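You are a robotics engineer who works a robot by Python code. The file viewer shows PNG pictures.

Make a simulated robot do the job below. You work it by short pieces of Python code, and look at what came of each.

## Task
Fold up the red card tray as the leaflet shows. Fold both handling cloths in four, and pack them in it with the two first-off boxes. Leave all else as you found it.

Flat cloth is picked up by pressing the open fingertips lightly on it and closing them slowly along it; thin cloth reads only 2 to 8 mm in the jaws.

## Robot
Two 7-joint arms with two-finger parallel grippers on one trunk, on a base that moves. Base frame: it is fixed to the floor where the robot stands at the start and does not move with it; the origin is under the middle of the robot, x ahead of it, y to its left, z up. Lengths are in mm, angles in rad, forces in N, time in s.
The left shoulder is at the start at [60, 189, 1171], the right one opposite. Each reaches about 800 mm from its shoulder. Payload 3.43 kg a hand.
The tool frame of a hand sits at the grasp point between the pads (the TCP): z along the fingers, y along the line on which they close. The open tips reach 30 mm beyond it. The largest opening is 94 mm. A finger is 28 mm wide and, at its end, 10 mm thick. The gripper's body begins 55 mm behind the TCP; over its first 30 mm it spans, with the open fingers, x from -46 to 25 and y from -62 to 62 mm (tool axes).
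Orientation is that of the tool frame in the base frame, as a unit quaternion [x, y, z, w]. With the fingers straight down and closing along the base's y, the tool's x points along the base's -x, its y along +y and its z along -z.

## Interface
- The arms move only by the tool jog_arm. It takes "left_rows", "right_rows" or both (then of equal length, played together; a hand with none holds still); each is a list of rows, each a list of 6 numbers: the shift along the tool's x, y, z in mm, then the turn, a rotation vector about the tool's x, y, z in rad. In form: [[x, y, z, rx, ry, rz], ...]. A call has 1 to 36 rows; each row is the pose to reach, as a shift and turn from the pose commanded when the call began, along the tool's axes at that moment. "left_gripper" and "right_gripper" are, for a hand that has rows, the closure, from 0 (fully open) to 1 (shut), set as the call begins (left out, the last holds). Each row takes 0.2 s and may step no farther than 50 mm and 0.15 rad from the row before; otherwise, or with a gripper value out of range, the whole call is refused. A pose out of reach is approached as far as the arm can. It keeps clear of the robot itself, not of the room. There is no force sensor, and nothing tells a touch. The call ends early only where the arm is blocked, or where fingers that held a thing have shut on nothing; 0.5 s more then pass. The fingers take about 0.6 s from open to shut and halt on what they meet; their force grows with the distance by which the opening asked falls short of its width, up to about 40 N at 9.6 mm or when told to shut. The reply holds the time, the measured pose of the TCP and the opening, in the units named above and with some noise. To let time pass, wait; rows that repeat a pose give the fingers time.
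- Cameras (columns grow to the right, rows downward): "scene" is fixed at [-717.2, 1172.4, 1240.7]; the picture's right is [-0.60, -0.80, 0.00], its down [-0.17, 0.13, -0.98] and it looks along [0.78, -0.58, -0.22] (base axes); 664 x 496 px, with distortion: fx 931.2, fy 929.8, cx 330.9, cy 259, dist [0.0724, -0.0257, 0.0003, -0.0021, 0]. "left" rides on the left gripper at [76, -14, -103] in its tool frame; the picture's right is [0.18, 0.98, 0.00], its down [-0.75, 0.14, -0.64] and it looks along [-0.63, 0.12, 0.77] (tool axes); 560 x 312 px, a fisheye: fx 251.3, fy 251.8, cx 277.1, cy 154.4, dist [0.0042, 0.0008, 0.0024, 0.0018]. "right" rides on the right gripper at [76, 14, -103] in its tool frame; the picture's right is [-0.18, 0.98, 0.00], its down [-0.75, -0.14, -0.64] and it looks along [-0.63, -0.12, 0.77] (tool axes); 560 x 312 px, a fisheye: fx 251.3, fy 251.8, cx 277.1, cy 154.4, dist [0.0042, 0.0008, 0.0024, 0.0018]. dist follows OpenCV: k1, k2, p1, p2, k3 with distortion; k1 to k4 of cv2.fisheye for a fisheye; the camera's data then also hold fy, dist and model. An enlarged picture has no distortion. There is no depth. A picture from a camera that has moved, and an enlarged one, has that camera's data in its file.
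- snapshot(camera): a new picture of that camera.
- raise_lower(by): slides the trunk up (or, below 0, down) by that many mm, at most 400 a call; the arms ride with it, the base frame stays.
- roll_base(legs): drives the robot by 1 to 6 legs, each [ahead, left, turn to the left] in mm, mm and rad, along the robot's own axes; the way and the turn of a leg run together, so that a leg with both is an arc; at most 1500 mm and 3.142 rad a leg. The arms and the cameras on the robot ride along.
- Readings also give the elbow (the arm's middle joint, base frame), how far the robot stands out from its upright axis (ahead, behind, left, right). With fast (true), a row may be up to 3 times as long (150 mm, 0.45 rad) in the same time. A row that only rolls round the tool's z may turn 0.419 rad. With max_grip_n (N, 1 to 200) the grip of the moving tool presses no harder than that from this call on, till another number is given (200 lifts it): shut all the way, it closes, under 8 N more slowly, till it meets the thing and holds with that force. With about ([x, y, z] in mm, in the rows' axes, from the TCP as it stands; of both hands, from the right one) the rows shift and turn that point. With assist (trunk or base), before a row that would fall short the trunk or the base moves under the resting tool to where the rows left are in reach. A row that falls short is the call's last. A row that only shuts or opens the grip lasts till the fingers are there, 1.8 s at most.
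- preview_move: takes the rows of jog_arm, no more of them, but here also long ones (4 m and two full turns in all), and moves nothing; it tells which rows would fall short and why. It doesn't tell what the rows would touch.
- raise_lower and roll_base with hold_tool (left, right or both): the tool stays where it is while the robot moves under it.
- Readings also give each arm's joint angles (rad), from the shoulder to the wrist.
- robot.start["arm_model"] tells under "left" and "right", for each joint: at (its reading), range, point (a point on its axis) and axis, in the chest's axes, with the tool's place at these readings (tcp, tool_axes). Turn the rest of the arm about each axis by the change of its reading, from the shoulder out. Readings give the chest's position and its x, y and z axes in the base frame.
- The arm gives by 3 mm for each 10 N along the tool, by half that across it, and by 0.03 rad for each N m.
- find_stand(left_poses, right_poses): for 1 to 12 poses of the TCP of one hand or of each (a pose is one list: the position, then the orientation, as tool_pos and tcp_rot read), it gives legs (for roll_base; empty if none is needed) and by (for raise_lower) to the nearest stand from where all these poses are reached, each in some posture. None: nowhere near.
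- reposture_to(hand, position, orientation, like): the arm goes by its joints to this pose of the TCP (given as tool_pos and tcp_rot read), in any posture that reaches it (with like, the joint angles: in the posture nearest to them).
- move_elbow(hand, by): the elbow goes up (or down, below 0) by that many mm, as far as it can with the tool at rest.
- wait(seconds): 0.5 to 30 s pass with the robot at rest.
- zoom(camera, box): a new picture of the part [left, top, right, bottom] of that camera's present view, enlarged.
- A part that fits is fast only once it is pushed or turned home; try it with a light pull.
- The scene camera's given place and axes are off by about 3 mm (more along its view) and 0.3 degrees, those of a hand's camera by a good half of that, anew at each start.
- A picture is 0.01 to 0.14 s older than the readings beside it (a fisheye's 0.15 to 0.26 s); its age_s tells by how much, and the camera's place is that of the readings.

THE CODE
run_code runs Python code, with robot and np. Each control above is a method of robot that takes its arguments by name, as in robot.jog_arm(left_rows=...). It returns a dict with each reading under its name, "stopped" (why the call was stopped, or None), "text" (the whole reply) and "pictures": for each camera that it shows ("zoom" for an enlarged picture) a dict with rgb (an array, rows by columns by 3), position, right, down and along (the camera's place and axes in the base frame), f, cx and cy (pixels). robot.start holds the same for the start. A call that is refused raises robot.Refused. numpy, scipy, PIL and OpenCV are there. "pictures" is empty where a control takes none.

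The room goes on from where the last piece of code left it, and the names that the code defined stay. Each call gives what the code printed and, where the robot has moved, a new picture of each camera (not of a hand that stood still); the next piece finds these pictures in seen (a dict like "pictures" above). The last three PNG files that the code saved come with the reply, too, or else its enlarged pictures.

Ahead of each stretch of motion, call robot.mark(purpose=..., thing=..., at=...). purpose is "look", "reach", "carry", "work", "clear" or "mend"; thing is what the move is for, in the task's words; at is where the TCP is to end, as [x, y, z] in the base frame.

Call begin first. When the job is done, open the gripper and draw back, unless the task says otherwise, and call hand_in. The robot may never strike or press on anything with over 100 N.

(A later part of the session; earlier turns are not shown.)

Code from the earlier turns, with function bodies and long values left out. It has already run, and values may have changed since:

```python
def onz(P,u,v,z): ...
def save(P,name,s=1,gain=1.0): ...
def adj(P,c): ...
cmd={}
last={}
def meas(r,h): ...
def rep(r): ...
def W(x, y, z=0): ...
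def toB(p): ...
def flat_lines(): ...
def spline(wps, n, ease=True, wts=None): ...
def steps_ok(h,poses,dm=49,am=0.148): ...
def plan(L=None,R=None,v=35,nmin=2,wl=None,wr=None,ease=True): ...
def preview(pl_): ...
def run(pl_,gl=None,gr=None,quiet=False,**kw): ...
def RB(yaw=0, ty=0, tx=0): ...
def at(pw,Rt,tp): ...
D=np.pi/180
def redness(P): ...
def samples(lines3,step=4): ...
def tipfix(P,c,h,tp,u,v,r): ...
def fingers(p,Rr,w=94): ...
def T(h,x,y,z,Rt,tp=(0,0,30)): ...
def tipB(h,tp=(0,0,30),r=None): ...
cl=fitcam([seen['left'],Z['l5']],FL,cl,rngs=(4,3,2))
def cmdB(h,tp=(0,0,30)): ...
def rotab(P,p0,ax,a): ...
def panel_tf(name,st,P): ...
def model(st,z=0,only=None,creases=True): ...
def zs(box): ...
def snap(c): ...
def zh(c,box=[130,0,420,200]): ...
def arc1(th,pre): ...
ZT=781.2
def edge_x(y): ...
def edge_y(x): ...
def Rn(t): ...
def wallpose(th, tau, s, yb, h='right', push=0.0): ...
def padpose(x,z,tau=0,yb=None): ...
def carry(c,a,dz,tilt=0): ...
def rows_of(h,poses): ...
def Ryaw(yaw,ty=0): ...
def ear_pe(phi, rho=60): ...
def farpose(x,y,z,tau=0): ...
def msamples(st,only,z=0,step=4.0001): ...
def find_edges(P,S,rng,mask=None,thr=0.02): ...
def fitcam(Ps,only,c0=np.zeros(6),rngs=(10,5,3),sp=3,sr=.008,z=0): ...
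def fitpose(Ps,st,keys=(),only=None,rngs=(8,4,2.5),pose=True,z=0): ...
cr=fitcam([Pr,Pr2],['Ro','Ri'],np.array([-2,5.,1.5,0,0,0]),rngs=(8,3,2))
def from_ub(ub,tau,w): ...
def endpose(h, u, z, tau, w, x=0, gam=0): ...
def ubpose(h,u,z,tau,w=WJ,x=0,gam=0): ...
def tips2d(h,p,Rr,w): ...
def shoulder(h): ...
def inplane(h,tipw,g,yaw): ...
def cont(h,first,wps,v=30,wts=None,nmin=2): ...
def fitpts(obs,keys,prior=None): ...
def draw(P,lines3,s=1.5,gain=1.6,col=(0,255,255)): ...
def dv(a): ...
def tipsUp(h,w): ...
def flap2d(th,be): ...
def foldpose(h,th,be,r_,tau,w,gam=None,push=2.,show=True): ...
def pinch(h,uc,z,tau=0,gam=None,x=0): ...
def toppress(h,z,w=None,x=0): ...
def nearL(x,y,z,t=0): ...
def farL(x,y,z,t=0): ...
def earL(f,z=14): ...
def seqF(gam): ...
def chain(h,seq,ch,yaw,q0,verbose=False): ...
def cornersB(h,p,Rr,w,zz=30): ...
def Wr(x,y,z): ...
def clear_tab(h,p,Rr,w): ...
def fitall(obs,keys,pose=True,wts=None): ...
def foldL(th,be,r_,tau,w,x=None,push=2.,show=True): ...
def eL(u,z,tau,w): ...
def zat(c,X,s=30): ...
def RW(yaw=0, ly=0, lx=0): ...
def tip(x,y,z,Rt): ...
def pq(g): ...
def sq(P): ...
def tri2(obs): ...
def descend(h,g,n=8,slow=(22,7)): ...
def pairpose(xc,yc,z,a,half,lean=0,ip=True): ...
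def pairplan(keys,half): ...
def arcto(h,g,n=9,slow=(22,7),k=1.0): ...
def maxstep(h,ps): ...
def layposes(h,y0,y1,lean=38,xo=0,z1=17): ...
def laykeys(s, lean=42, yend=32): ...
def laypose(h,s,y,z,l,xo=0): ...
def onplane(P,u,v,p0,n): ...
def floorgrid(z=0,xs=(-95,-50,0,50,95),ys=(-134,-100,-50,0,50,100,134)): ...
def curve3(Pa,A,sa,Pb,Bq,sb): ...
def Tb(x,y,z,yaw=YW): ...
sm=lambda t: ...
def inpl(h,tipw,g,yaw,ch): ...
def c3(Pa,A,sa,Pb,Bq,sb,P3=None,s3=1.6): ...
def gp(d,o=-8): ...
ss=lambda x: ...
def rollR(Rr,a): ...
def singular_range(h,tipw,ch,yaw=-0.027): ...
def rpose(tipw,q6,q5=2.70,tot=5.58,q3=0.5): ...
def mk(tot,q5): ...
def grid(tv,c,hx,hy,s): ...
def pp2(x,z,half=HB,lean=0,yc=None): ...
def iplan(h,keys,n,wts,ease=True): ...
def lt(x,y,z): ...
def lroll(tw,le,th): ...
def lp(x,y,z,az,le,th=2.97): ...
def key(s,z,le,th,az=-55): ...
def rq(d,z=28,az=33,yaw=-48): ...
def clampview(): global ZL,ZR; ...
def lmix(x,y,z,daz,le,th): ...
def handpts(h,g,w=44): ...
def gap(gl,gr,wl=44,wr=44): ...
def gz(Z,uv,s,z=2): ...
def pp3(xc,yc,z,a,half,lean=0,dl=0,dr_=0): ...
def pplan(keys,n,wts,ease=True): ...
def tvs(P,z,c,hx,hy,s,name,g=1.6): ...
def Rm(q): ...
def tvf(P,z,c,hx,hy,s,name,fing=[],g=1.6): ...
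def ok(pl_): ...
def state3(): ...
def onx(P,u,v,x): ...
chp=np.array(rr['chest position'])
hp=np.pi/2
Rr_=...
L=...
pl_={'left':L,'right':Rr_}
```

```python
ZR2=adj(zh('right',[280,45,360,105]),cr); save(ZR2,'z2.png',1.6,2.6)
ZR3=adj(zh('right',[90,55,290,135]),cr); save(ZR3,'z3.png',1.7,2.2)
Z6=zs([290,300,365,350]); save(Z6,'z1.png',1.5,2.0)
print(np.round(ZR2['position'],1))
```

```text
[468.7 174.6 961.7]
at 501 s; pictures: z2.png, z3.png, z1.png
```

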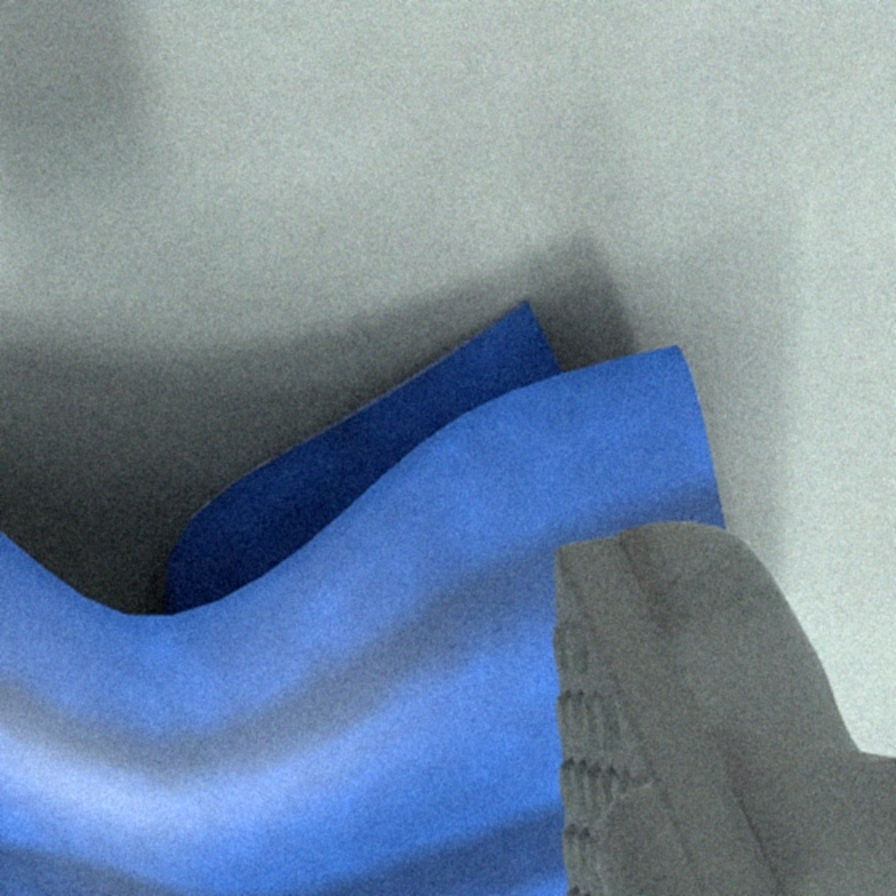

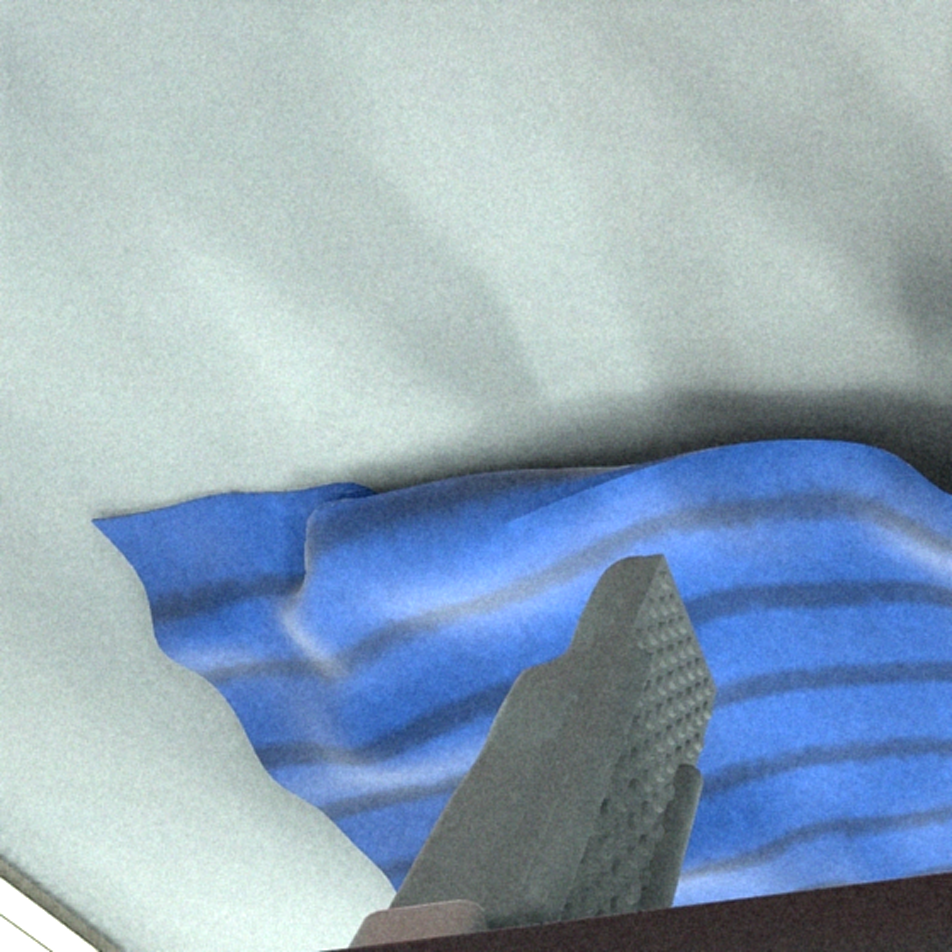

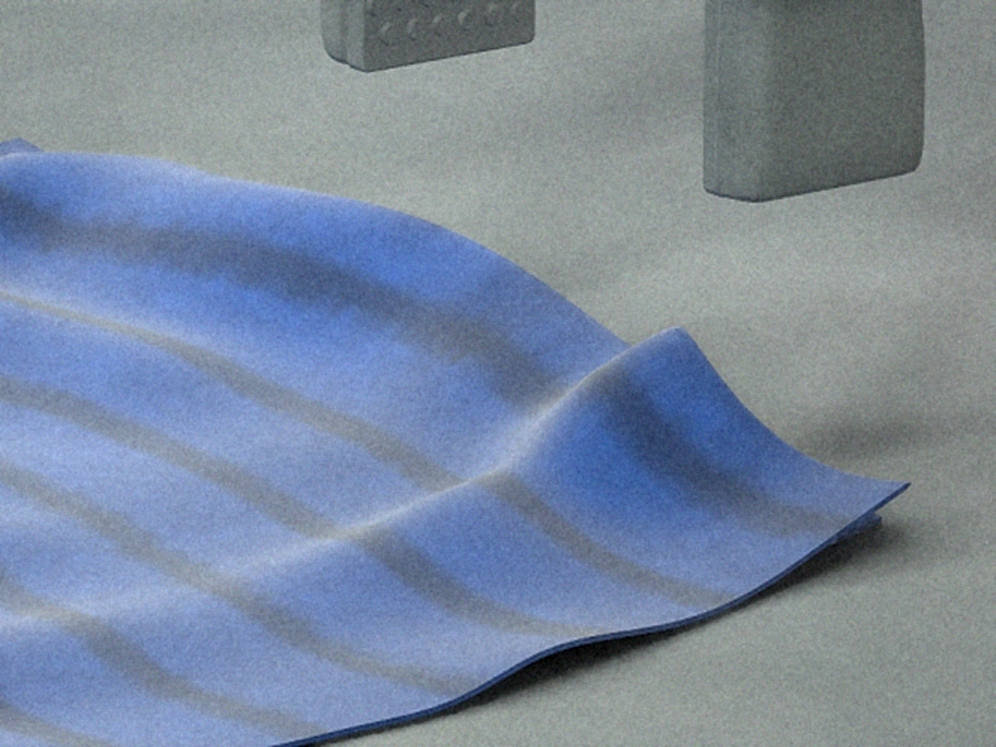

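```python
print('tip',tri2([(Z6,880/1.5,518/1.5),(ZR2,526/1.6,300/1.6)]))
print('foldend',tri2([(Z6,910/1.5,484/1.5),(ZR2,680/1.6,346/1.6)]))
sil=np.array([(678,328),(700,352),(725,385),(750,415),(775,438),(800,456),(830,469),(865,478),(910,484)],float)
sd=np.array([np.interp(np.linspace(0,8,81),np.arange(9),sil[:,i]) for i in(0,1)]).T
for uv in[(165,614),(250,580),(350,500),(450,425),(560,374)]:
    res=[tri2([(Z6,a/1.5,b/1.5),(ZR2,uv[0]/1.6,uv[1]/1.6)]) for a,b in sd]; i=int(np.argmin([e for _,e in res])); print('crest',(res[i][0]-[0,0,ZT]).round(1),round(res[i][1],2))
for uv in[(526,300),(560,370),(430,368),(330,428),(230,488),(190,522),(168,570)]:
    print('low',uv,onz(ZR2,uv[0]/1.6,uv[1]/1.6,ZT+2).round(1)[:2],onz(ZR2,uv[0]/1.6,uv[1]/1.6,ZT+6).round(1)[:2])
print('finger',tri2([(Z6,918/1.5,168/1.5),(ZR2,700/1.6,522/1.6)]),onz(ZR2,556/1.6,548/1.6,ZT+45).round(1),onz(Z6,752/1.5,201/1.5,ZT+45).round(1),onz(Z6,705/1.5,190/1.5,ZT+45).round(1))
print(meas(last['r'],'right')[0])
```

```text
tip (array([439.979, 239.736, 782.774]), np.float64(0.9922027529918575))
foldend (array([431.042, 242.206, 789.848]), np.float64(0.9972430501246494))
crest [468.3 249.1  21.2] 0.31
crest [462.6 249.2  18.8] 0.04
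crest [454.9 247.6  12.6] 0.01
crest [447.3 245.4   8.7] 0.07
crest [439.5 243.6   7.9] 0.04
low (526, 300) [440.7 240.4] [441.3 238.9]
low (560, 370) [438.6 245.7] [439.2 244.1]
low (430, 368) [447.6 243.8] [448.  242.2]
low (330, 428) [454.9 246.7] [455.2 245.1]
low (230, 488) [462.5 249.7] [462.6 248. ]
low (190, 522) [465.7 251.6] [465.7 249.9]
low (168, 570) [467.8 255. ] [467.8 253.2]
finger (array([438.058, 236.432, 828.228]), np.float64(1.4942659164921615)) [446.5 238.6 826.2] [442.2 257.5 826.2] [449.6 259.1 826.2]
[486.3 245.7 855.9]
at 501 s; pictures: none, as the robot has not moved
```

```python
Rk=[(486,246,46,0,hp),(462,252,42,0,0.85),(443,257,28,0,0.26),(441.4,257.3,14,0,12*D)]
pl_={'right':iplan('right',Rk,8,[1,1,0.6])}
print([round(gap(cmd['left'],b,70,50)) for b in pl_['right']])
if ok(pl_):
    robot.mark(purpose='mend',thing='blue handling cloth (pull out the tucked corner)',at=[441.4,257.3,810.])
    r=run(pl_,gr=1-45/94)
    ZR=adj(zh('right',[200,30,360,170]),cr); save(ZR,'z3.png',1.6,2.2)
    Z6=zs([325,315,375,352]); save(Z6,'z1.png',1.5,2.0)
```

```text
[81, 71, 62, 53, 48, 47, 46, 45]
preview: every row is in reach [False]
at 501 s; pictures: scene
```

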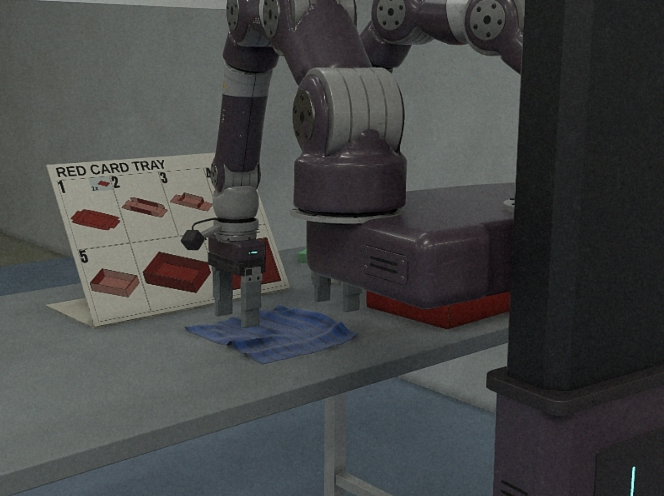

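```python
for n in range(9,20):
    pl_={'right':iplan('right',Rk,n,[1,1,0.5])}
    if steps_ok('right',pl_['right'],49): break
print(n)
if ok(pl_):
    robot.mark(purpose='mend',thing='blue handling cloth (pull out the tucked corner)',at=[441.4,257.3,810.])
    r=run(pl_,gr=1-45/94)
    ZR=adj(zh('right',[200,30,360,170]),cr); save(ZR,'z3.png',1.6,2.2)
    Z6=zs([325,315,375,352]); save(Z6,'z1.png',1.5,2.0)
```

```text
16
preview: every row is in reach [True]
t=504.6 stopped=None
 left p=[505.8 430.4 859.3] w=70.0 q=[-0.21  0.78  0.49  1.44 -0.02  0.42 -1.31] dp=[-0.2  0.4  0.1] dr=[ 0.004 -0.007 -0.   ]
 right p=[441.9 257.5 823.8] w=44.8 q=[-0.32  0.78  0.56  1.56 -0.01  0.22  0.09] dp=[ 0.5  0.2 -1.4] dr=[-0.002 -0.     0.001]
right joints allow a turn about the tool's z of: [2.793, -2.967]
at 505 s; pictures: scene, right, z3.png, z1.png
```

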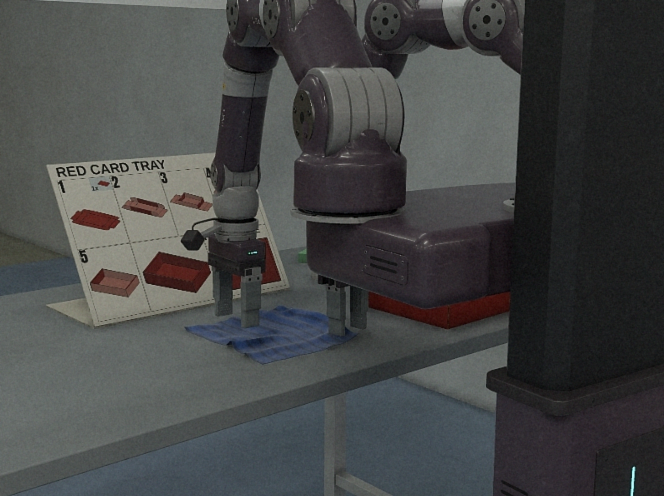

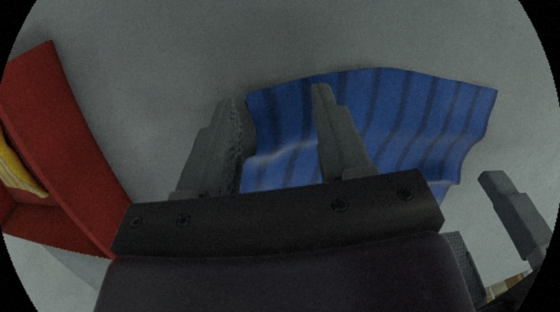

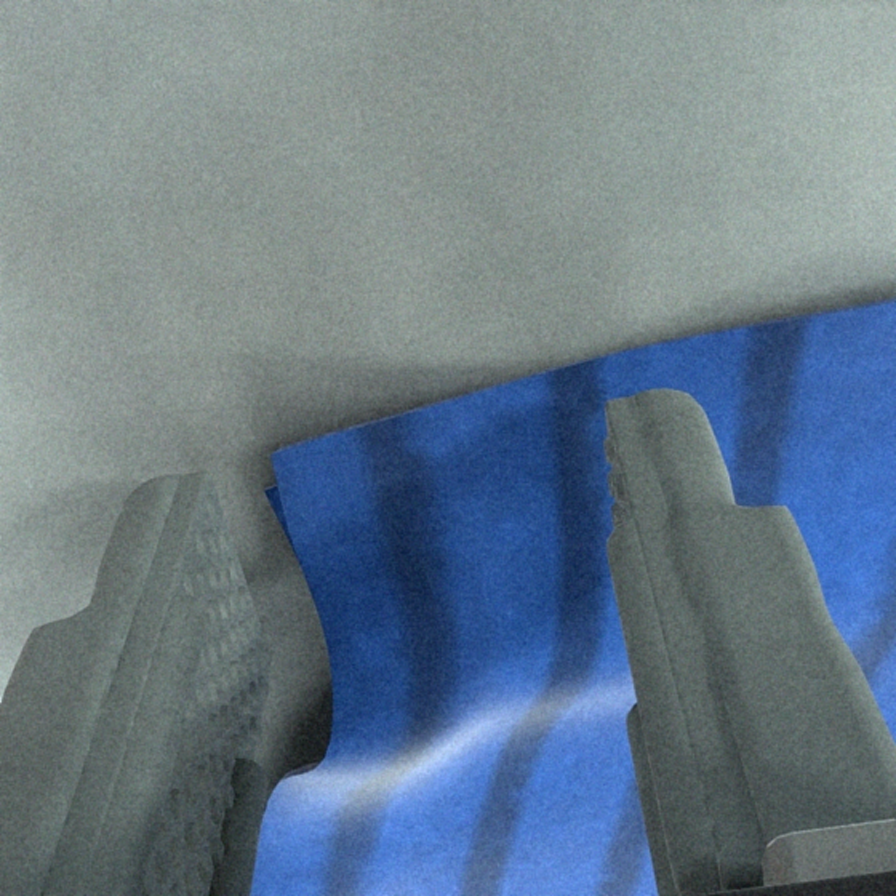

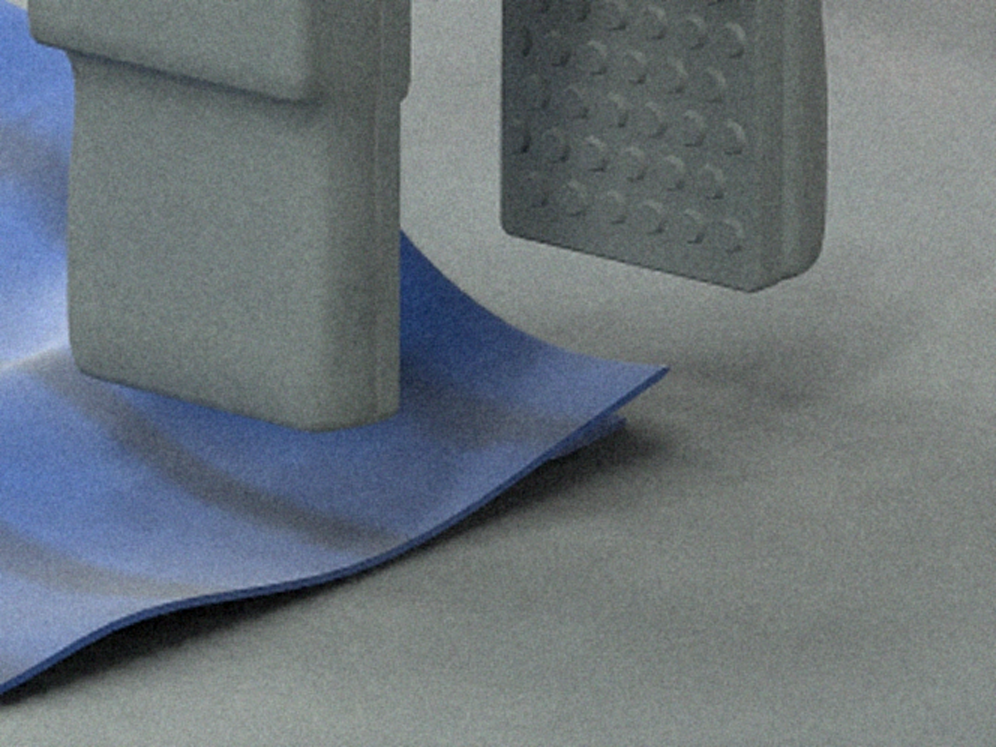

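```python
f1=tri2([(Z6,750/1.5,292/1.5),(ZR,205/1.6,472/1.6)]); f2=tri2([(Z6,503/1.5,233/1.5),(ZR,270/1.6,660/1.6)])
tp=tri2([(Z6,625/1.5,420/1.5),(ZR,265/1.6,490/1.6)]); fe=tri2([(Z6,668/1.5,368/1.5),(ZR,272/1.6,453/1.6)])
print('pad near',f1,'\npad far',f2,'\ntip',tp,'\nfoldend',fe)
u_=f2[0]-f1[0]; u_[2]=0; u_/=np.linalg.norm(u_); n_=np.array([-u_[1],u_[0],0])
print('u',u_,'tip rel',(tp[0]-f1[0])@u_,(tp[0]-f1[0])@n_,(tp[0]-f1[0])[2],'fold rel',(fe[0]-f1[0])@u_,(fe[0]-f1[0])@n_,(fe[0]-f1[0])[2])
for uv,z in[((283,510),8),((300,565),8),((320,620),10),((332,690),14),((330,745),19)]:
    X=onz(ZR,uv[0]/1.6,uv[1]/1.6,tp[0][2]-1.5+z); print('crest',z,((X-f1[0])@u_).round(1),((X-f1[0])@n_).round(1))
```

```text
pad near (array([428.2  , 235.642, 796.07 ]), np.float64(0.8037906483824446)) 
pad far (array([454.285, 241.543, 796.237]), np.float64(1.1702494375398909)) 
tip (array([437.09 , 241.139, 783.706]), np.float64(0.39851895205076504)) 
foldend (array([428.629, 243.298, 790.663]), np.float64(0.2846719218279707))
u [0.975 0.221 0.   ] tip rel 9.884431823527235 3.400018726795032 -12.36380304082536 fold rel 2.1079687459659042 7.3717065053048705 -5.407197848415649
crest 8 10.2 6.6
crest 8 18.3 6.6
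crest 10 25.7 7.5
crest 14 34.3 7.2
crest 19 39.5 5.9
at 505 s; pictures: none, as the robot has not moved
```

```python
c0=np.array([441.4,257.3]); nn=n_[:2]
Rr_=[inplane('right',np.array([*(c0+d*nn),ZT+z]),0,12*D) for d,z in ((3.5,12),(5,8),(5.3,4.6),(7,4.2),(8.6,4.0),(8.7,1.5),(8.7,-1.3),(8.7,-1.3))]
pl_={'right':Rr_}
if ok(pl_):
    r=run(pl_)
    ZR=adj(zh('right',[200,30,360,170]),cr); save(ZR,'z3.png',1.6,2.4)
    Z6=zs([325,315,375,352]); save(Z6,'z1.png',1.5,2.0)
```

```text
preview: every row is in reach [True]
t=506.4 stopped=None
 left p=[505.5 430.5 859.3] w=70.0 q=[-0.21  0.78  0.49  1.44 -0.02  0.42 -1.32] dp=[-0.5  0.5  0.1] dr=[ 0.004 -0.007 -0.   ]
 right p=[440.  266.5 811.9] w=44.8 q=[-0.35  0.82  0.57  1.53 -0.03  0.21  0.14] dp=[0.5 0.7 2. ] dr=[-0.004 -0.002 -0.001]
right joints allow a turn about the tool's z of: [2.793, -3.142]
at 506 s; pictures: scene, right, z3.png, z1.png
```

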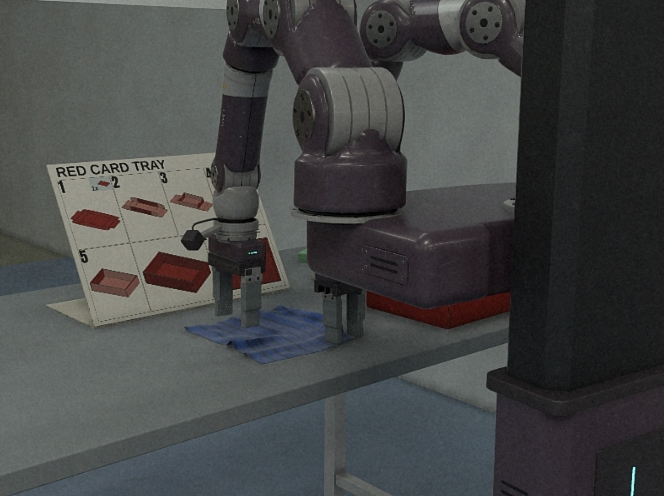

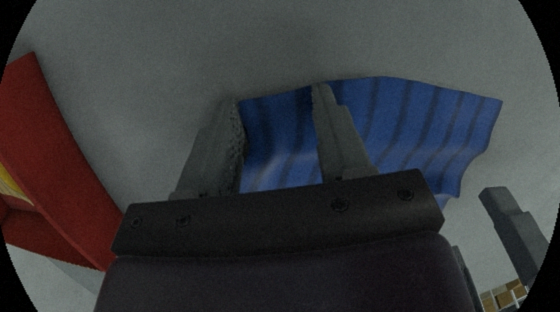

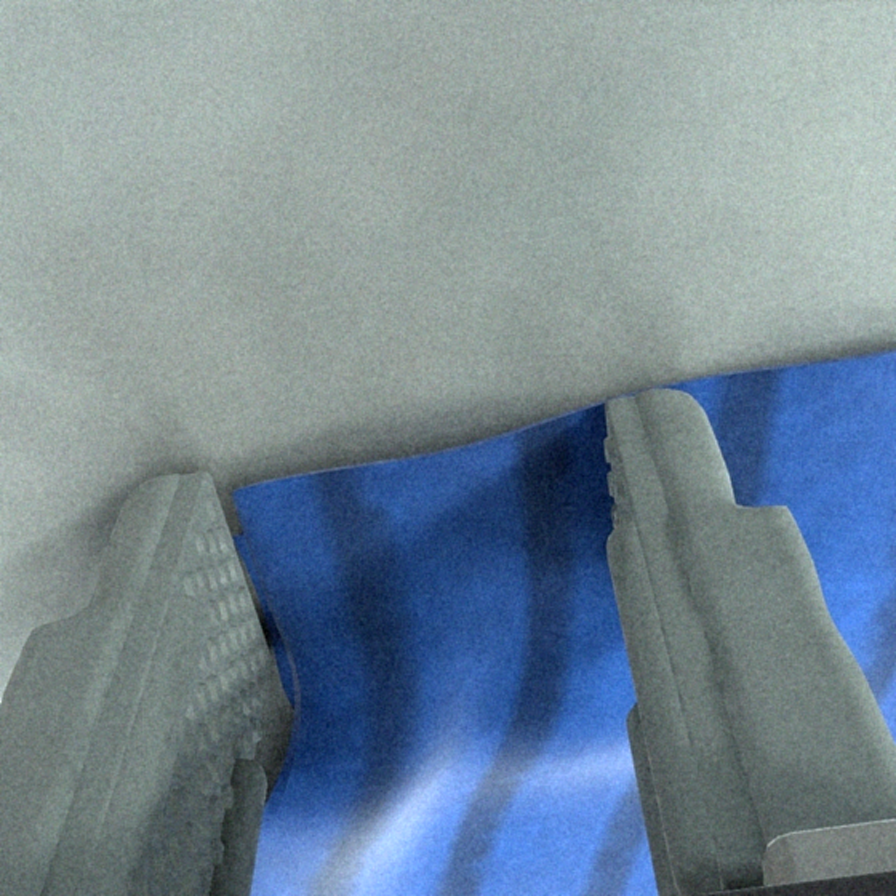

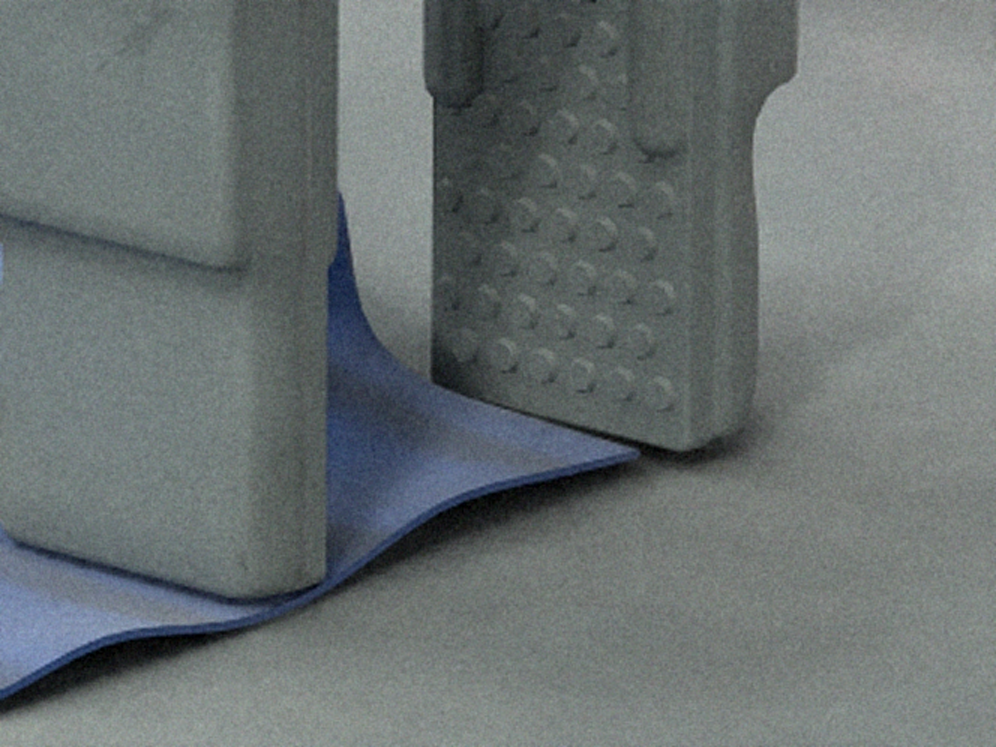

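```python
Rr_=[inplane('right',np.array([*(c0+d*nn),ZT+z]),0,12*D) for d,z in ((3,-1.3),(0.7,-1.3))]
r=run({'right':Rr_},gr=1-61/94)
ZR=adj(zh('right',[180,30,360,190]),cr); save(ZR,'z3.png',1.6,2.4)
Z6=zs([325,315,375,352]); save(Z6,'z1.png',1.5,2.0)
```

```text
t=507.2 stopped=None
 left p=[505.5 430.7 859.3] w=70.0 q=[-0.21  0.78  0.49  1.44 -0.02  0.42 -1.32] dp=[-0.5  0.7  0.1] dr=[ 0.004 -0.007 -0.   ]
 right p=[442.2 259.4 811.7] w=60.8 q=[-0.33  0.82  0.57  1.54  0.    0.21  0.09] dp=[1.  1.4 1.8] dr=[ 0.    -0.004 -0.001]
right joints allow a turn about the tool's z of: [2.793, -2.967]
at 507 s; pictures: scene, right, z3.png, z1.png
```

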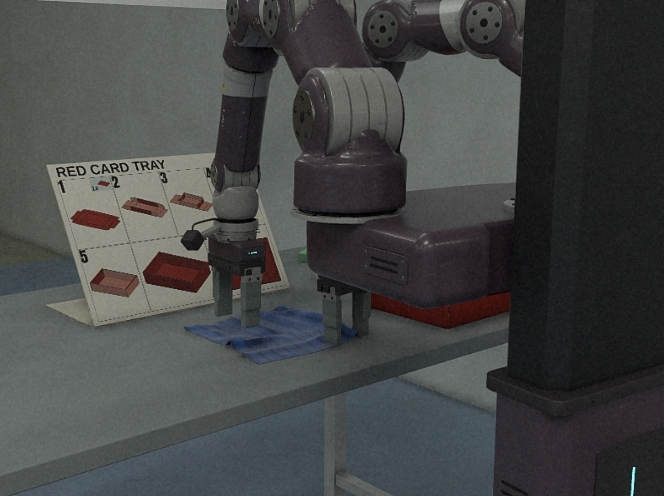

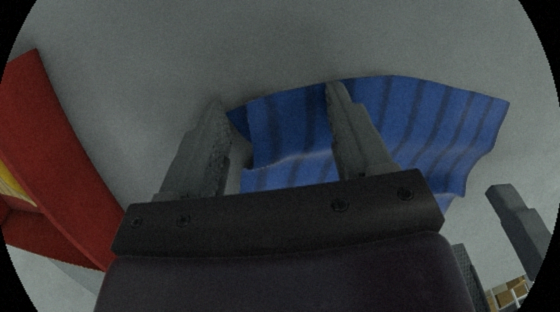

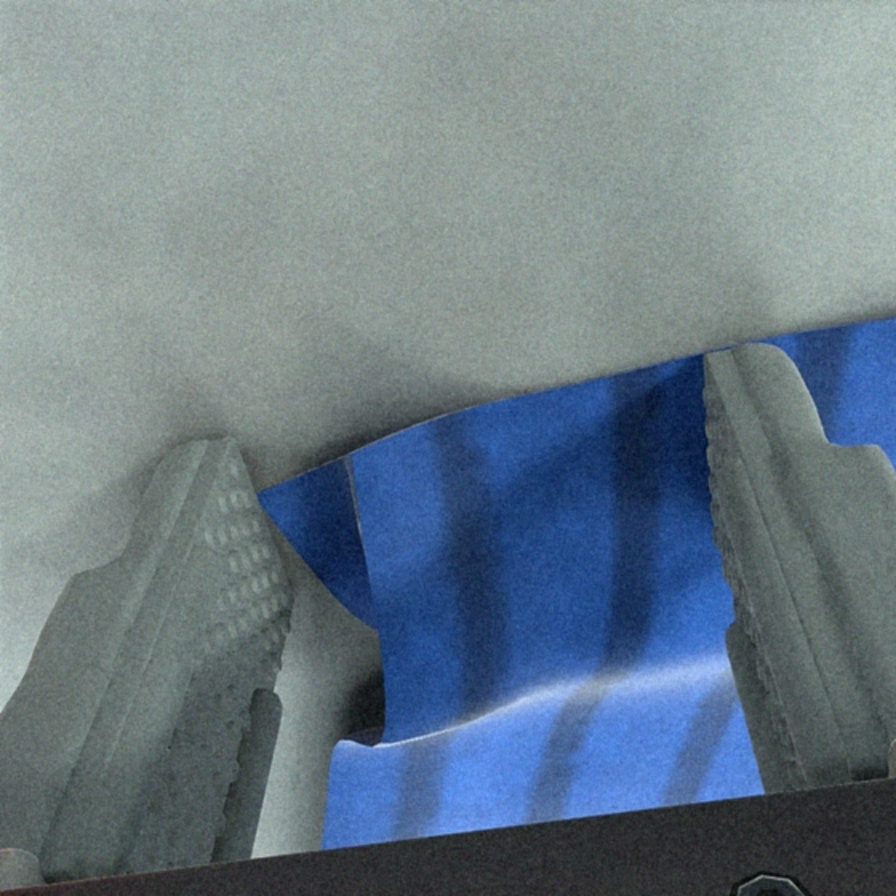

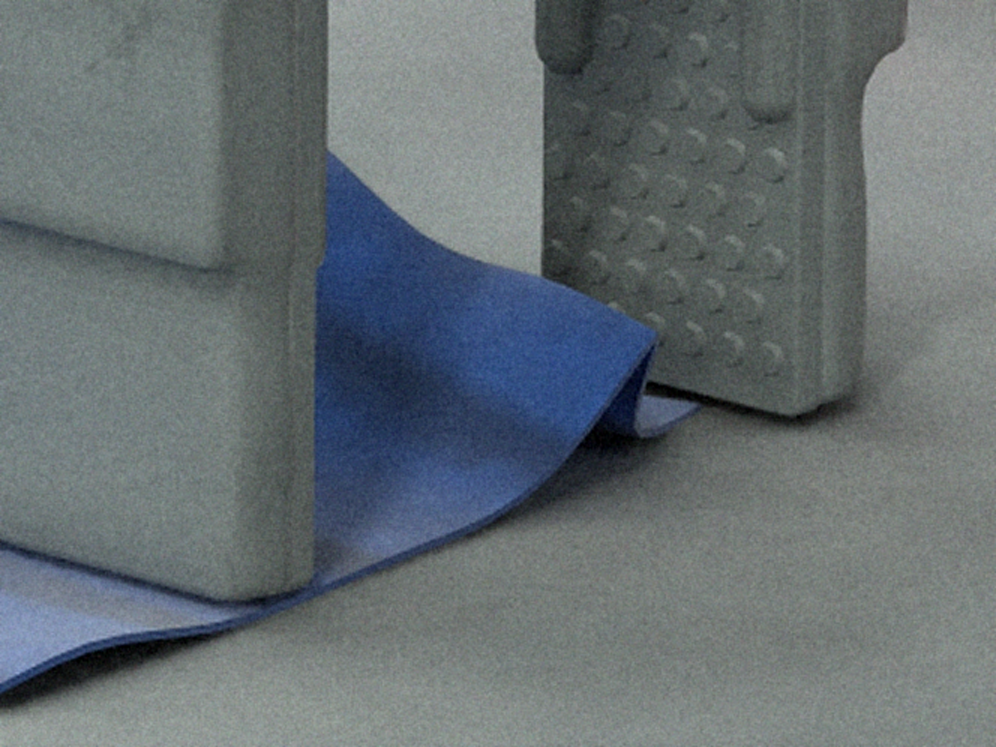

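```python
Rr_=[inplane('right',np.array([*(c0+d*nn),ZT+z]),0,12*D) for d,z in ((-3.5,-1.4),(-5.3,-1.4))]
r=run({'right':Rr_},gr=1-73/94,quiet=True)
Rr_=[inplane('right',np.array([*(c0+d*nn),ZT+z]),0,12*D) for d,z in ((-9,-1.4),(-10.8,-1.4))]
r=run({'right':Rr_},gr=1-84/94)
ZR=adj(zh('right',[160,30,380,210]),cr); save(ZR,'z3.png',1.6,2.4)
Z6=zs([290,300,385,360]); save(Z6,'z1.png',1.5,2.0)
```

```text
t=508.7 stopped=None
 left p=[505.6 430.6 859.4] w=70.0 q=[-0.21  0.78  0.49  1.44 -0.02  0.42 -1.32] dp=[-0.4  0.6  0.2] dr=[ 0.004 -0.007 -0.   ]
 right p=[444.9 248.2 811.4] w=83.2 q=[-0.3   0.82  0.57  1.54 -0.    0.21  0.06] dp=[1.1 1.4 1.6] dr=[ 0.    -0.004 -0.003]
right joints allow a turn about the tool's z of: [2.967, -2.967]
at 509 s; pictures: scene, right, z3.png, z1.png
```

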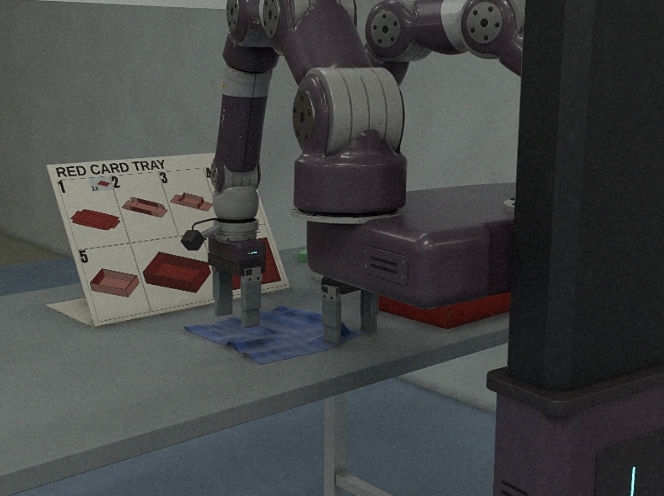

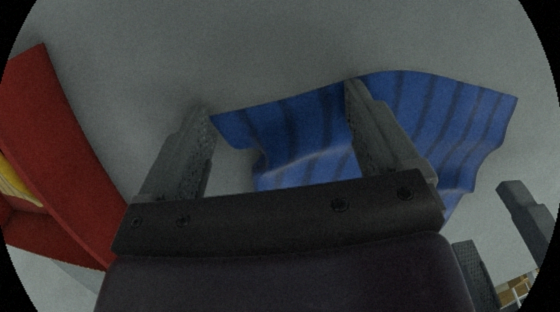

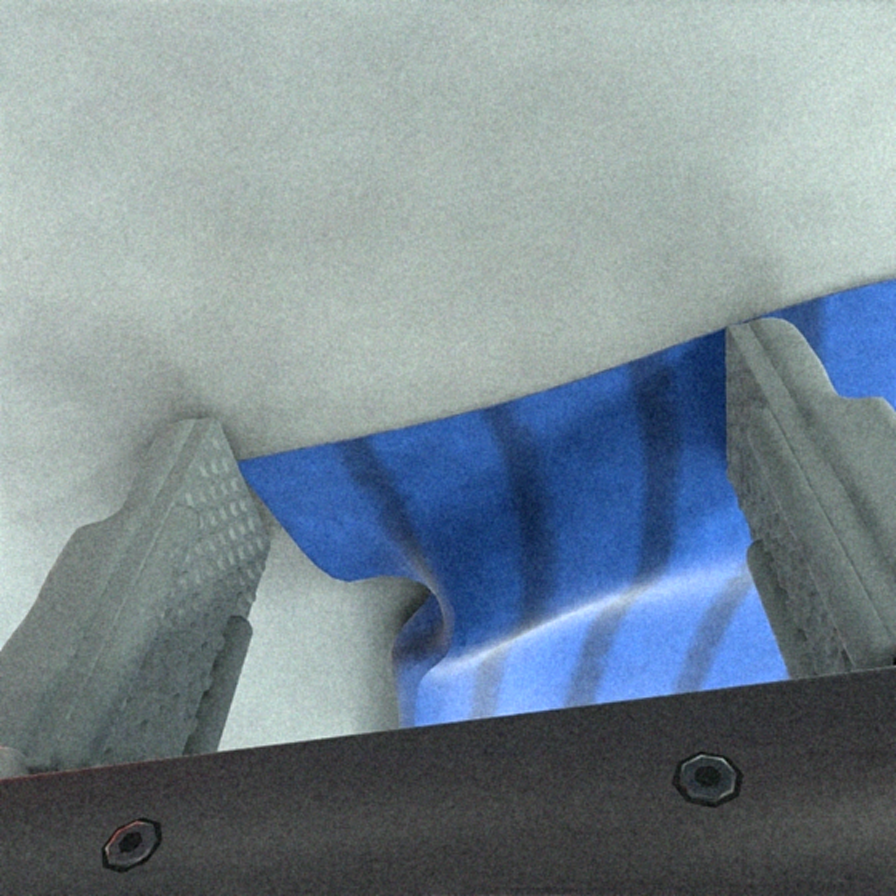

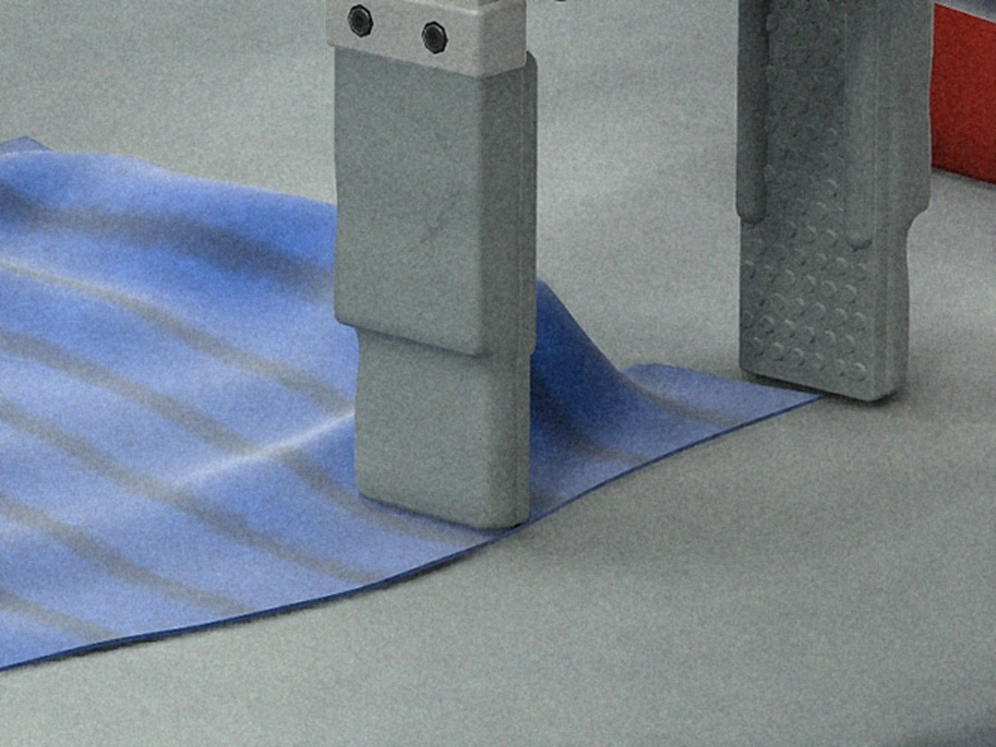

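```python
for uv in[(92,520),(230,492),(350,483),(305,590),(315,505),(152,620),(170,665)]:
    print(uv,onz(ZR3,uv[0]/1.7,uv[1]/1.7,ZT+3).round(1))
print('scene far corner',onz(Z6,28/1.5,137/1.5,ZT+3).round(1),'near corner',onz(Z6,830/1.5,393/1.5,ZT+1).round(1))
for lean in(10,14,18):
    Lk=[(506,430,48,0,-hp),(570,360,58,lean*0.5,-hp),(622,280,40,lean,-hp-0.2),(630,262,18,lean,-hp-0.25),(630,262,4,lean,-hp-0.25)]
    pl_={'left':iplan('left',Lk,12,[95,95,35,28])}
    print(lean,[round(gap(a,cmd['right'],4,84)) for a in pl_['left']]); ok(pl_)
    Q,e,m=chain('left',pl_['left'],chp,-0.027,np.array(last['r']['left_joint angles'])); print(Q[-1].round(2),e)
print(last['r']['left_elbow'],last['r']['right_elbow']) if 'left_elbow' in last['r'] else print(last['r'].keys())
```

```text
(92, 520) [648.  227.1 784.2]
(230, 492) [616.2 227.1 784.2]
(350, 483) [591.4 230.1 784.2]
(305, 590) [615.  250.5 784.2]
(315, 505) [601.1 233.  784.2]
(152, 620) [652.9 250.7 784.2]
(170, 665) [657.4 262.2 784.2]
scene far corner [642.8 226.2 784.2] near corner [445.4 206.3 782.2]
10 [49, 41, 33, 27, 24, 25, 30, 34, 37, 40, 39, 39]
preview: every row is in reach [True]
[-0.44  1.49  0.09  0.64  0.    0.75 -1.36] 0.000310394060605405
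14 [49, 41, 33, 26, 22, 21, 25, 29, 31, 33, 33, 33]
preview: every row is in reach [True]
[-0.44  1.38  0.18  0.76  0.    0.58 -1.36] 0.00019964269881420793
18 [49, 41, 32, 25, 20, 18, 21, 23, 26, 27, 27, 28]
preview: every row is in reach [True]
[-0.44  1.31  0.24  0.84  0.    0.44 -1.36] 0.00015025980408410374
[364.0, 462.9, 1298.1] [354.9, 223.9, 1274.9]
at 509 s; pictures: scene
```

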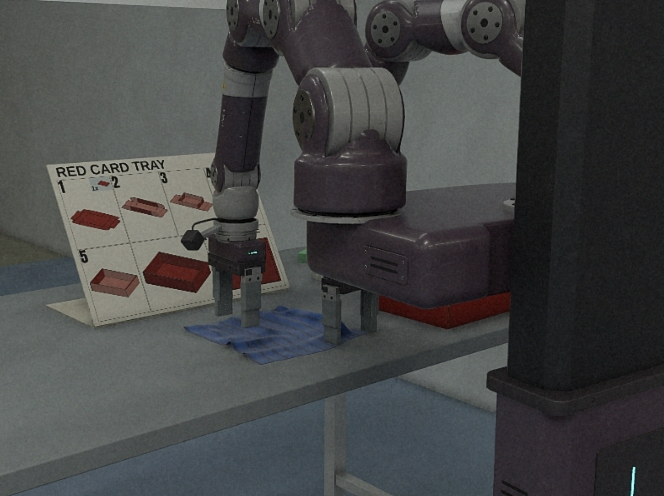

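```python
Lk=[(506,430,48,0,-hp),(572,352,58,5,-hp-0.1),(624,266,42,10,-hp-0.4),(634,244,19,10,-hp-0.48),(634,244,4.6,10,-hp-0.48)]
pl_={'left':iplan('left',Lk,13,[100,100,38,32])}
print([round(gap(a,cmd['right'],4,84)) for a in pl_['left']])
if ok(pl_):
    robot.mark(purpose='mend',thing='blue handling cloth (draw the tucked edge taut)',at=[float(x) for x in pl_['left'][-1][0]])
    r=run(pl_,gl=1.0)
    ZL=adj(zh('left',[130,0,430,220]),cl); save(ZL,'z2.png',1.5,1.8)
    Z6=zs([260,290,385,365]); save(Z6,'z1.png',1.5,2.0)
```

```text
[49, 40, 33, 26, 23, 23, 27, 33, 36, 41, 44, 44, 44]
preview: every row is in reach [True]
t=511.5 stopped=None
 left p=[629.8 246.2 818.6] w=0.0 q=[-0.46  1.58  0.01  0.53 -0.    0.84 -1.57] dp=[ 0.4 -0.2  3.3] dr=[ 0.003 -0.002 -0.006]
 right p=[444.9 247.7 811.4] w=83.2 q=[-0.3   0.82  0.57  1.54 -0.01  0.21  0.07] dp=[1.1 0.9 1.6] dr=[ 0.001 -0.006 -0.003]
left joints allow a turn about the tool's z of: [1.396, -4.538]
at 512 s; pictures: scene, left, z2.png, z1.png
```

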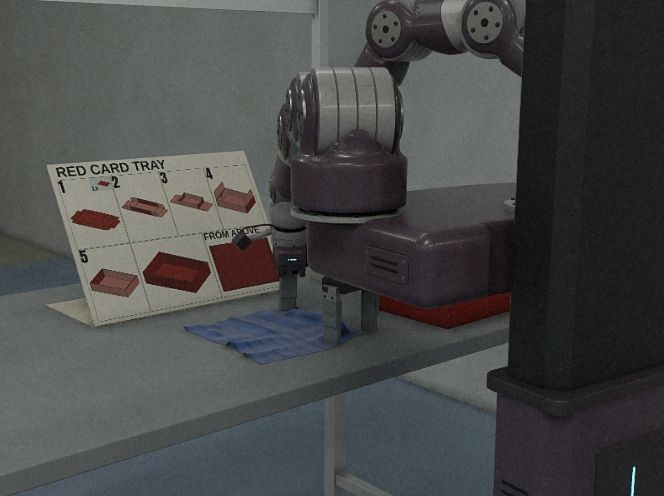

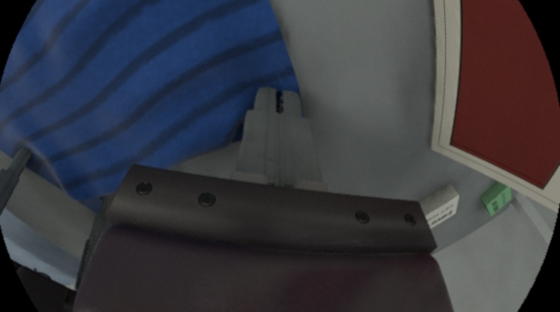

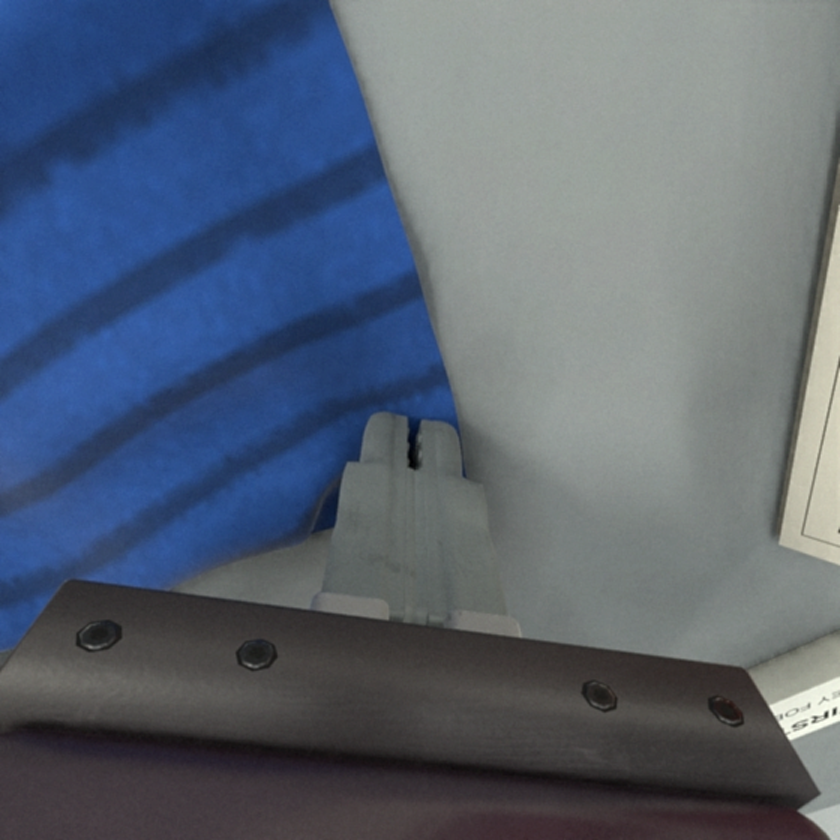

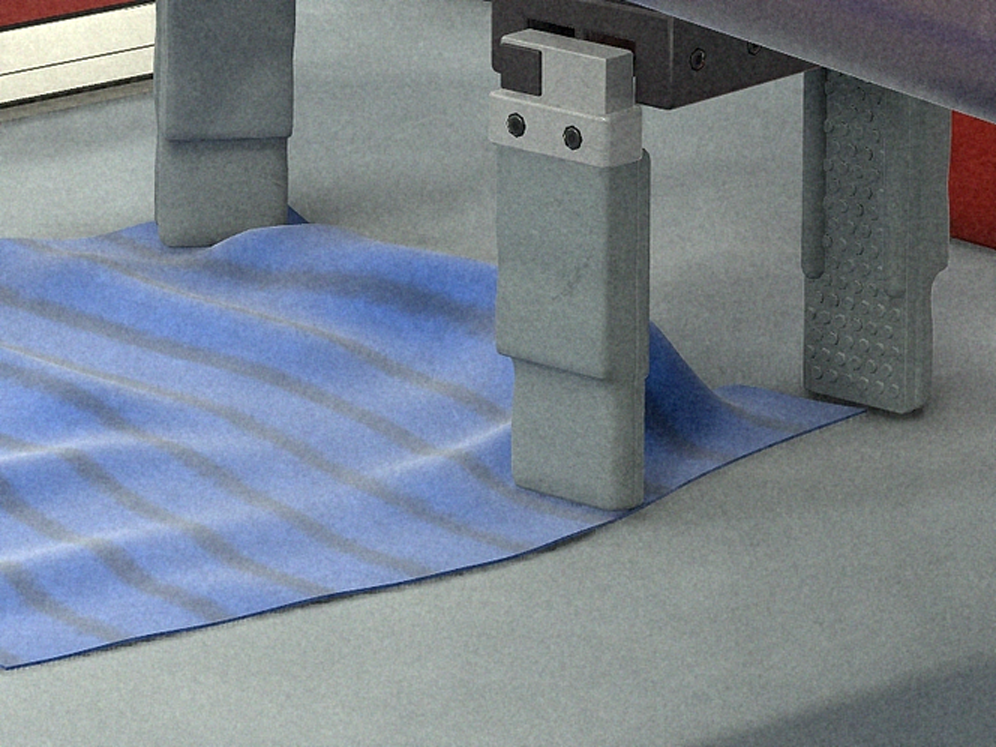

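```python
cc=c0-10.8*nn
Rk=[(cc[0],cc[1],-1.4,0,12*D),(cc[0]-26,cc[1]+0.5,-1.4,0,-4*D)]
pl_={'right':iplan('right',Rk,6,[1])}
if ok(pl_):
    r=run(pl_)
    ZL=adj(zh('left',[0,0,330,240]),cl); save(ZL,'z2.png',1.5,1.8)
    ZR=adj(zh('right',[160,30,380,210]),cr); save(ZR,'z3.png',1.6,2.4)
    Z6=zs([260,290,400,375]); save(Z6,'z1.png',1.5,2.0)
```

```text
preview: every row is in reach [True]
t=513.0 stopped=None
 left p=[630.  246.2 818.6] w=0.0 q=[-0.46  1.58  0.01  0.53 -0.    0.84 -1.57] dp=[ 0.6 -0.2  3.3] dr=[-0.001 -0.002 -0.006]
 right p=[419.2 248.3 811.4] w=83.6 q=[-0.32  0.78  0.61  1.62 -0.03  0.13  0.39] dp=[1.4 1.  1.6] dr=[-0.    -0.008 -0.004]
right joints allow a turn about the tool's z of: [2.618, -3.316]
at 513 s; pictures: scene, right, z2.png, z3.png, z1.png
```

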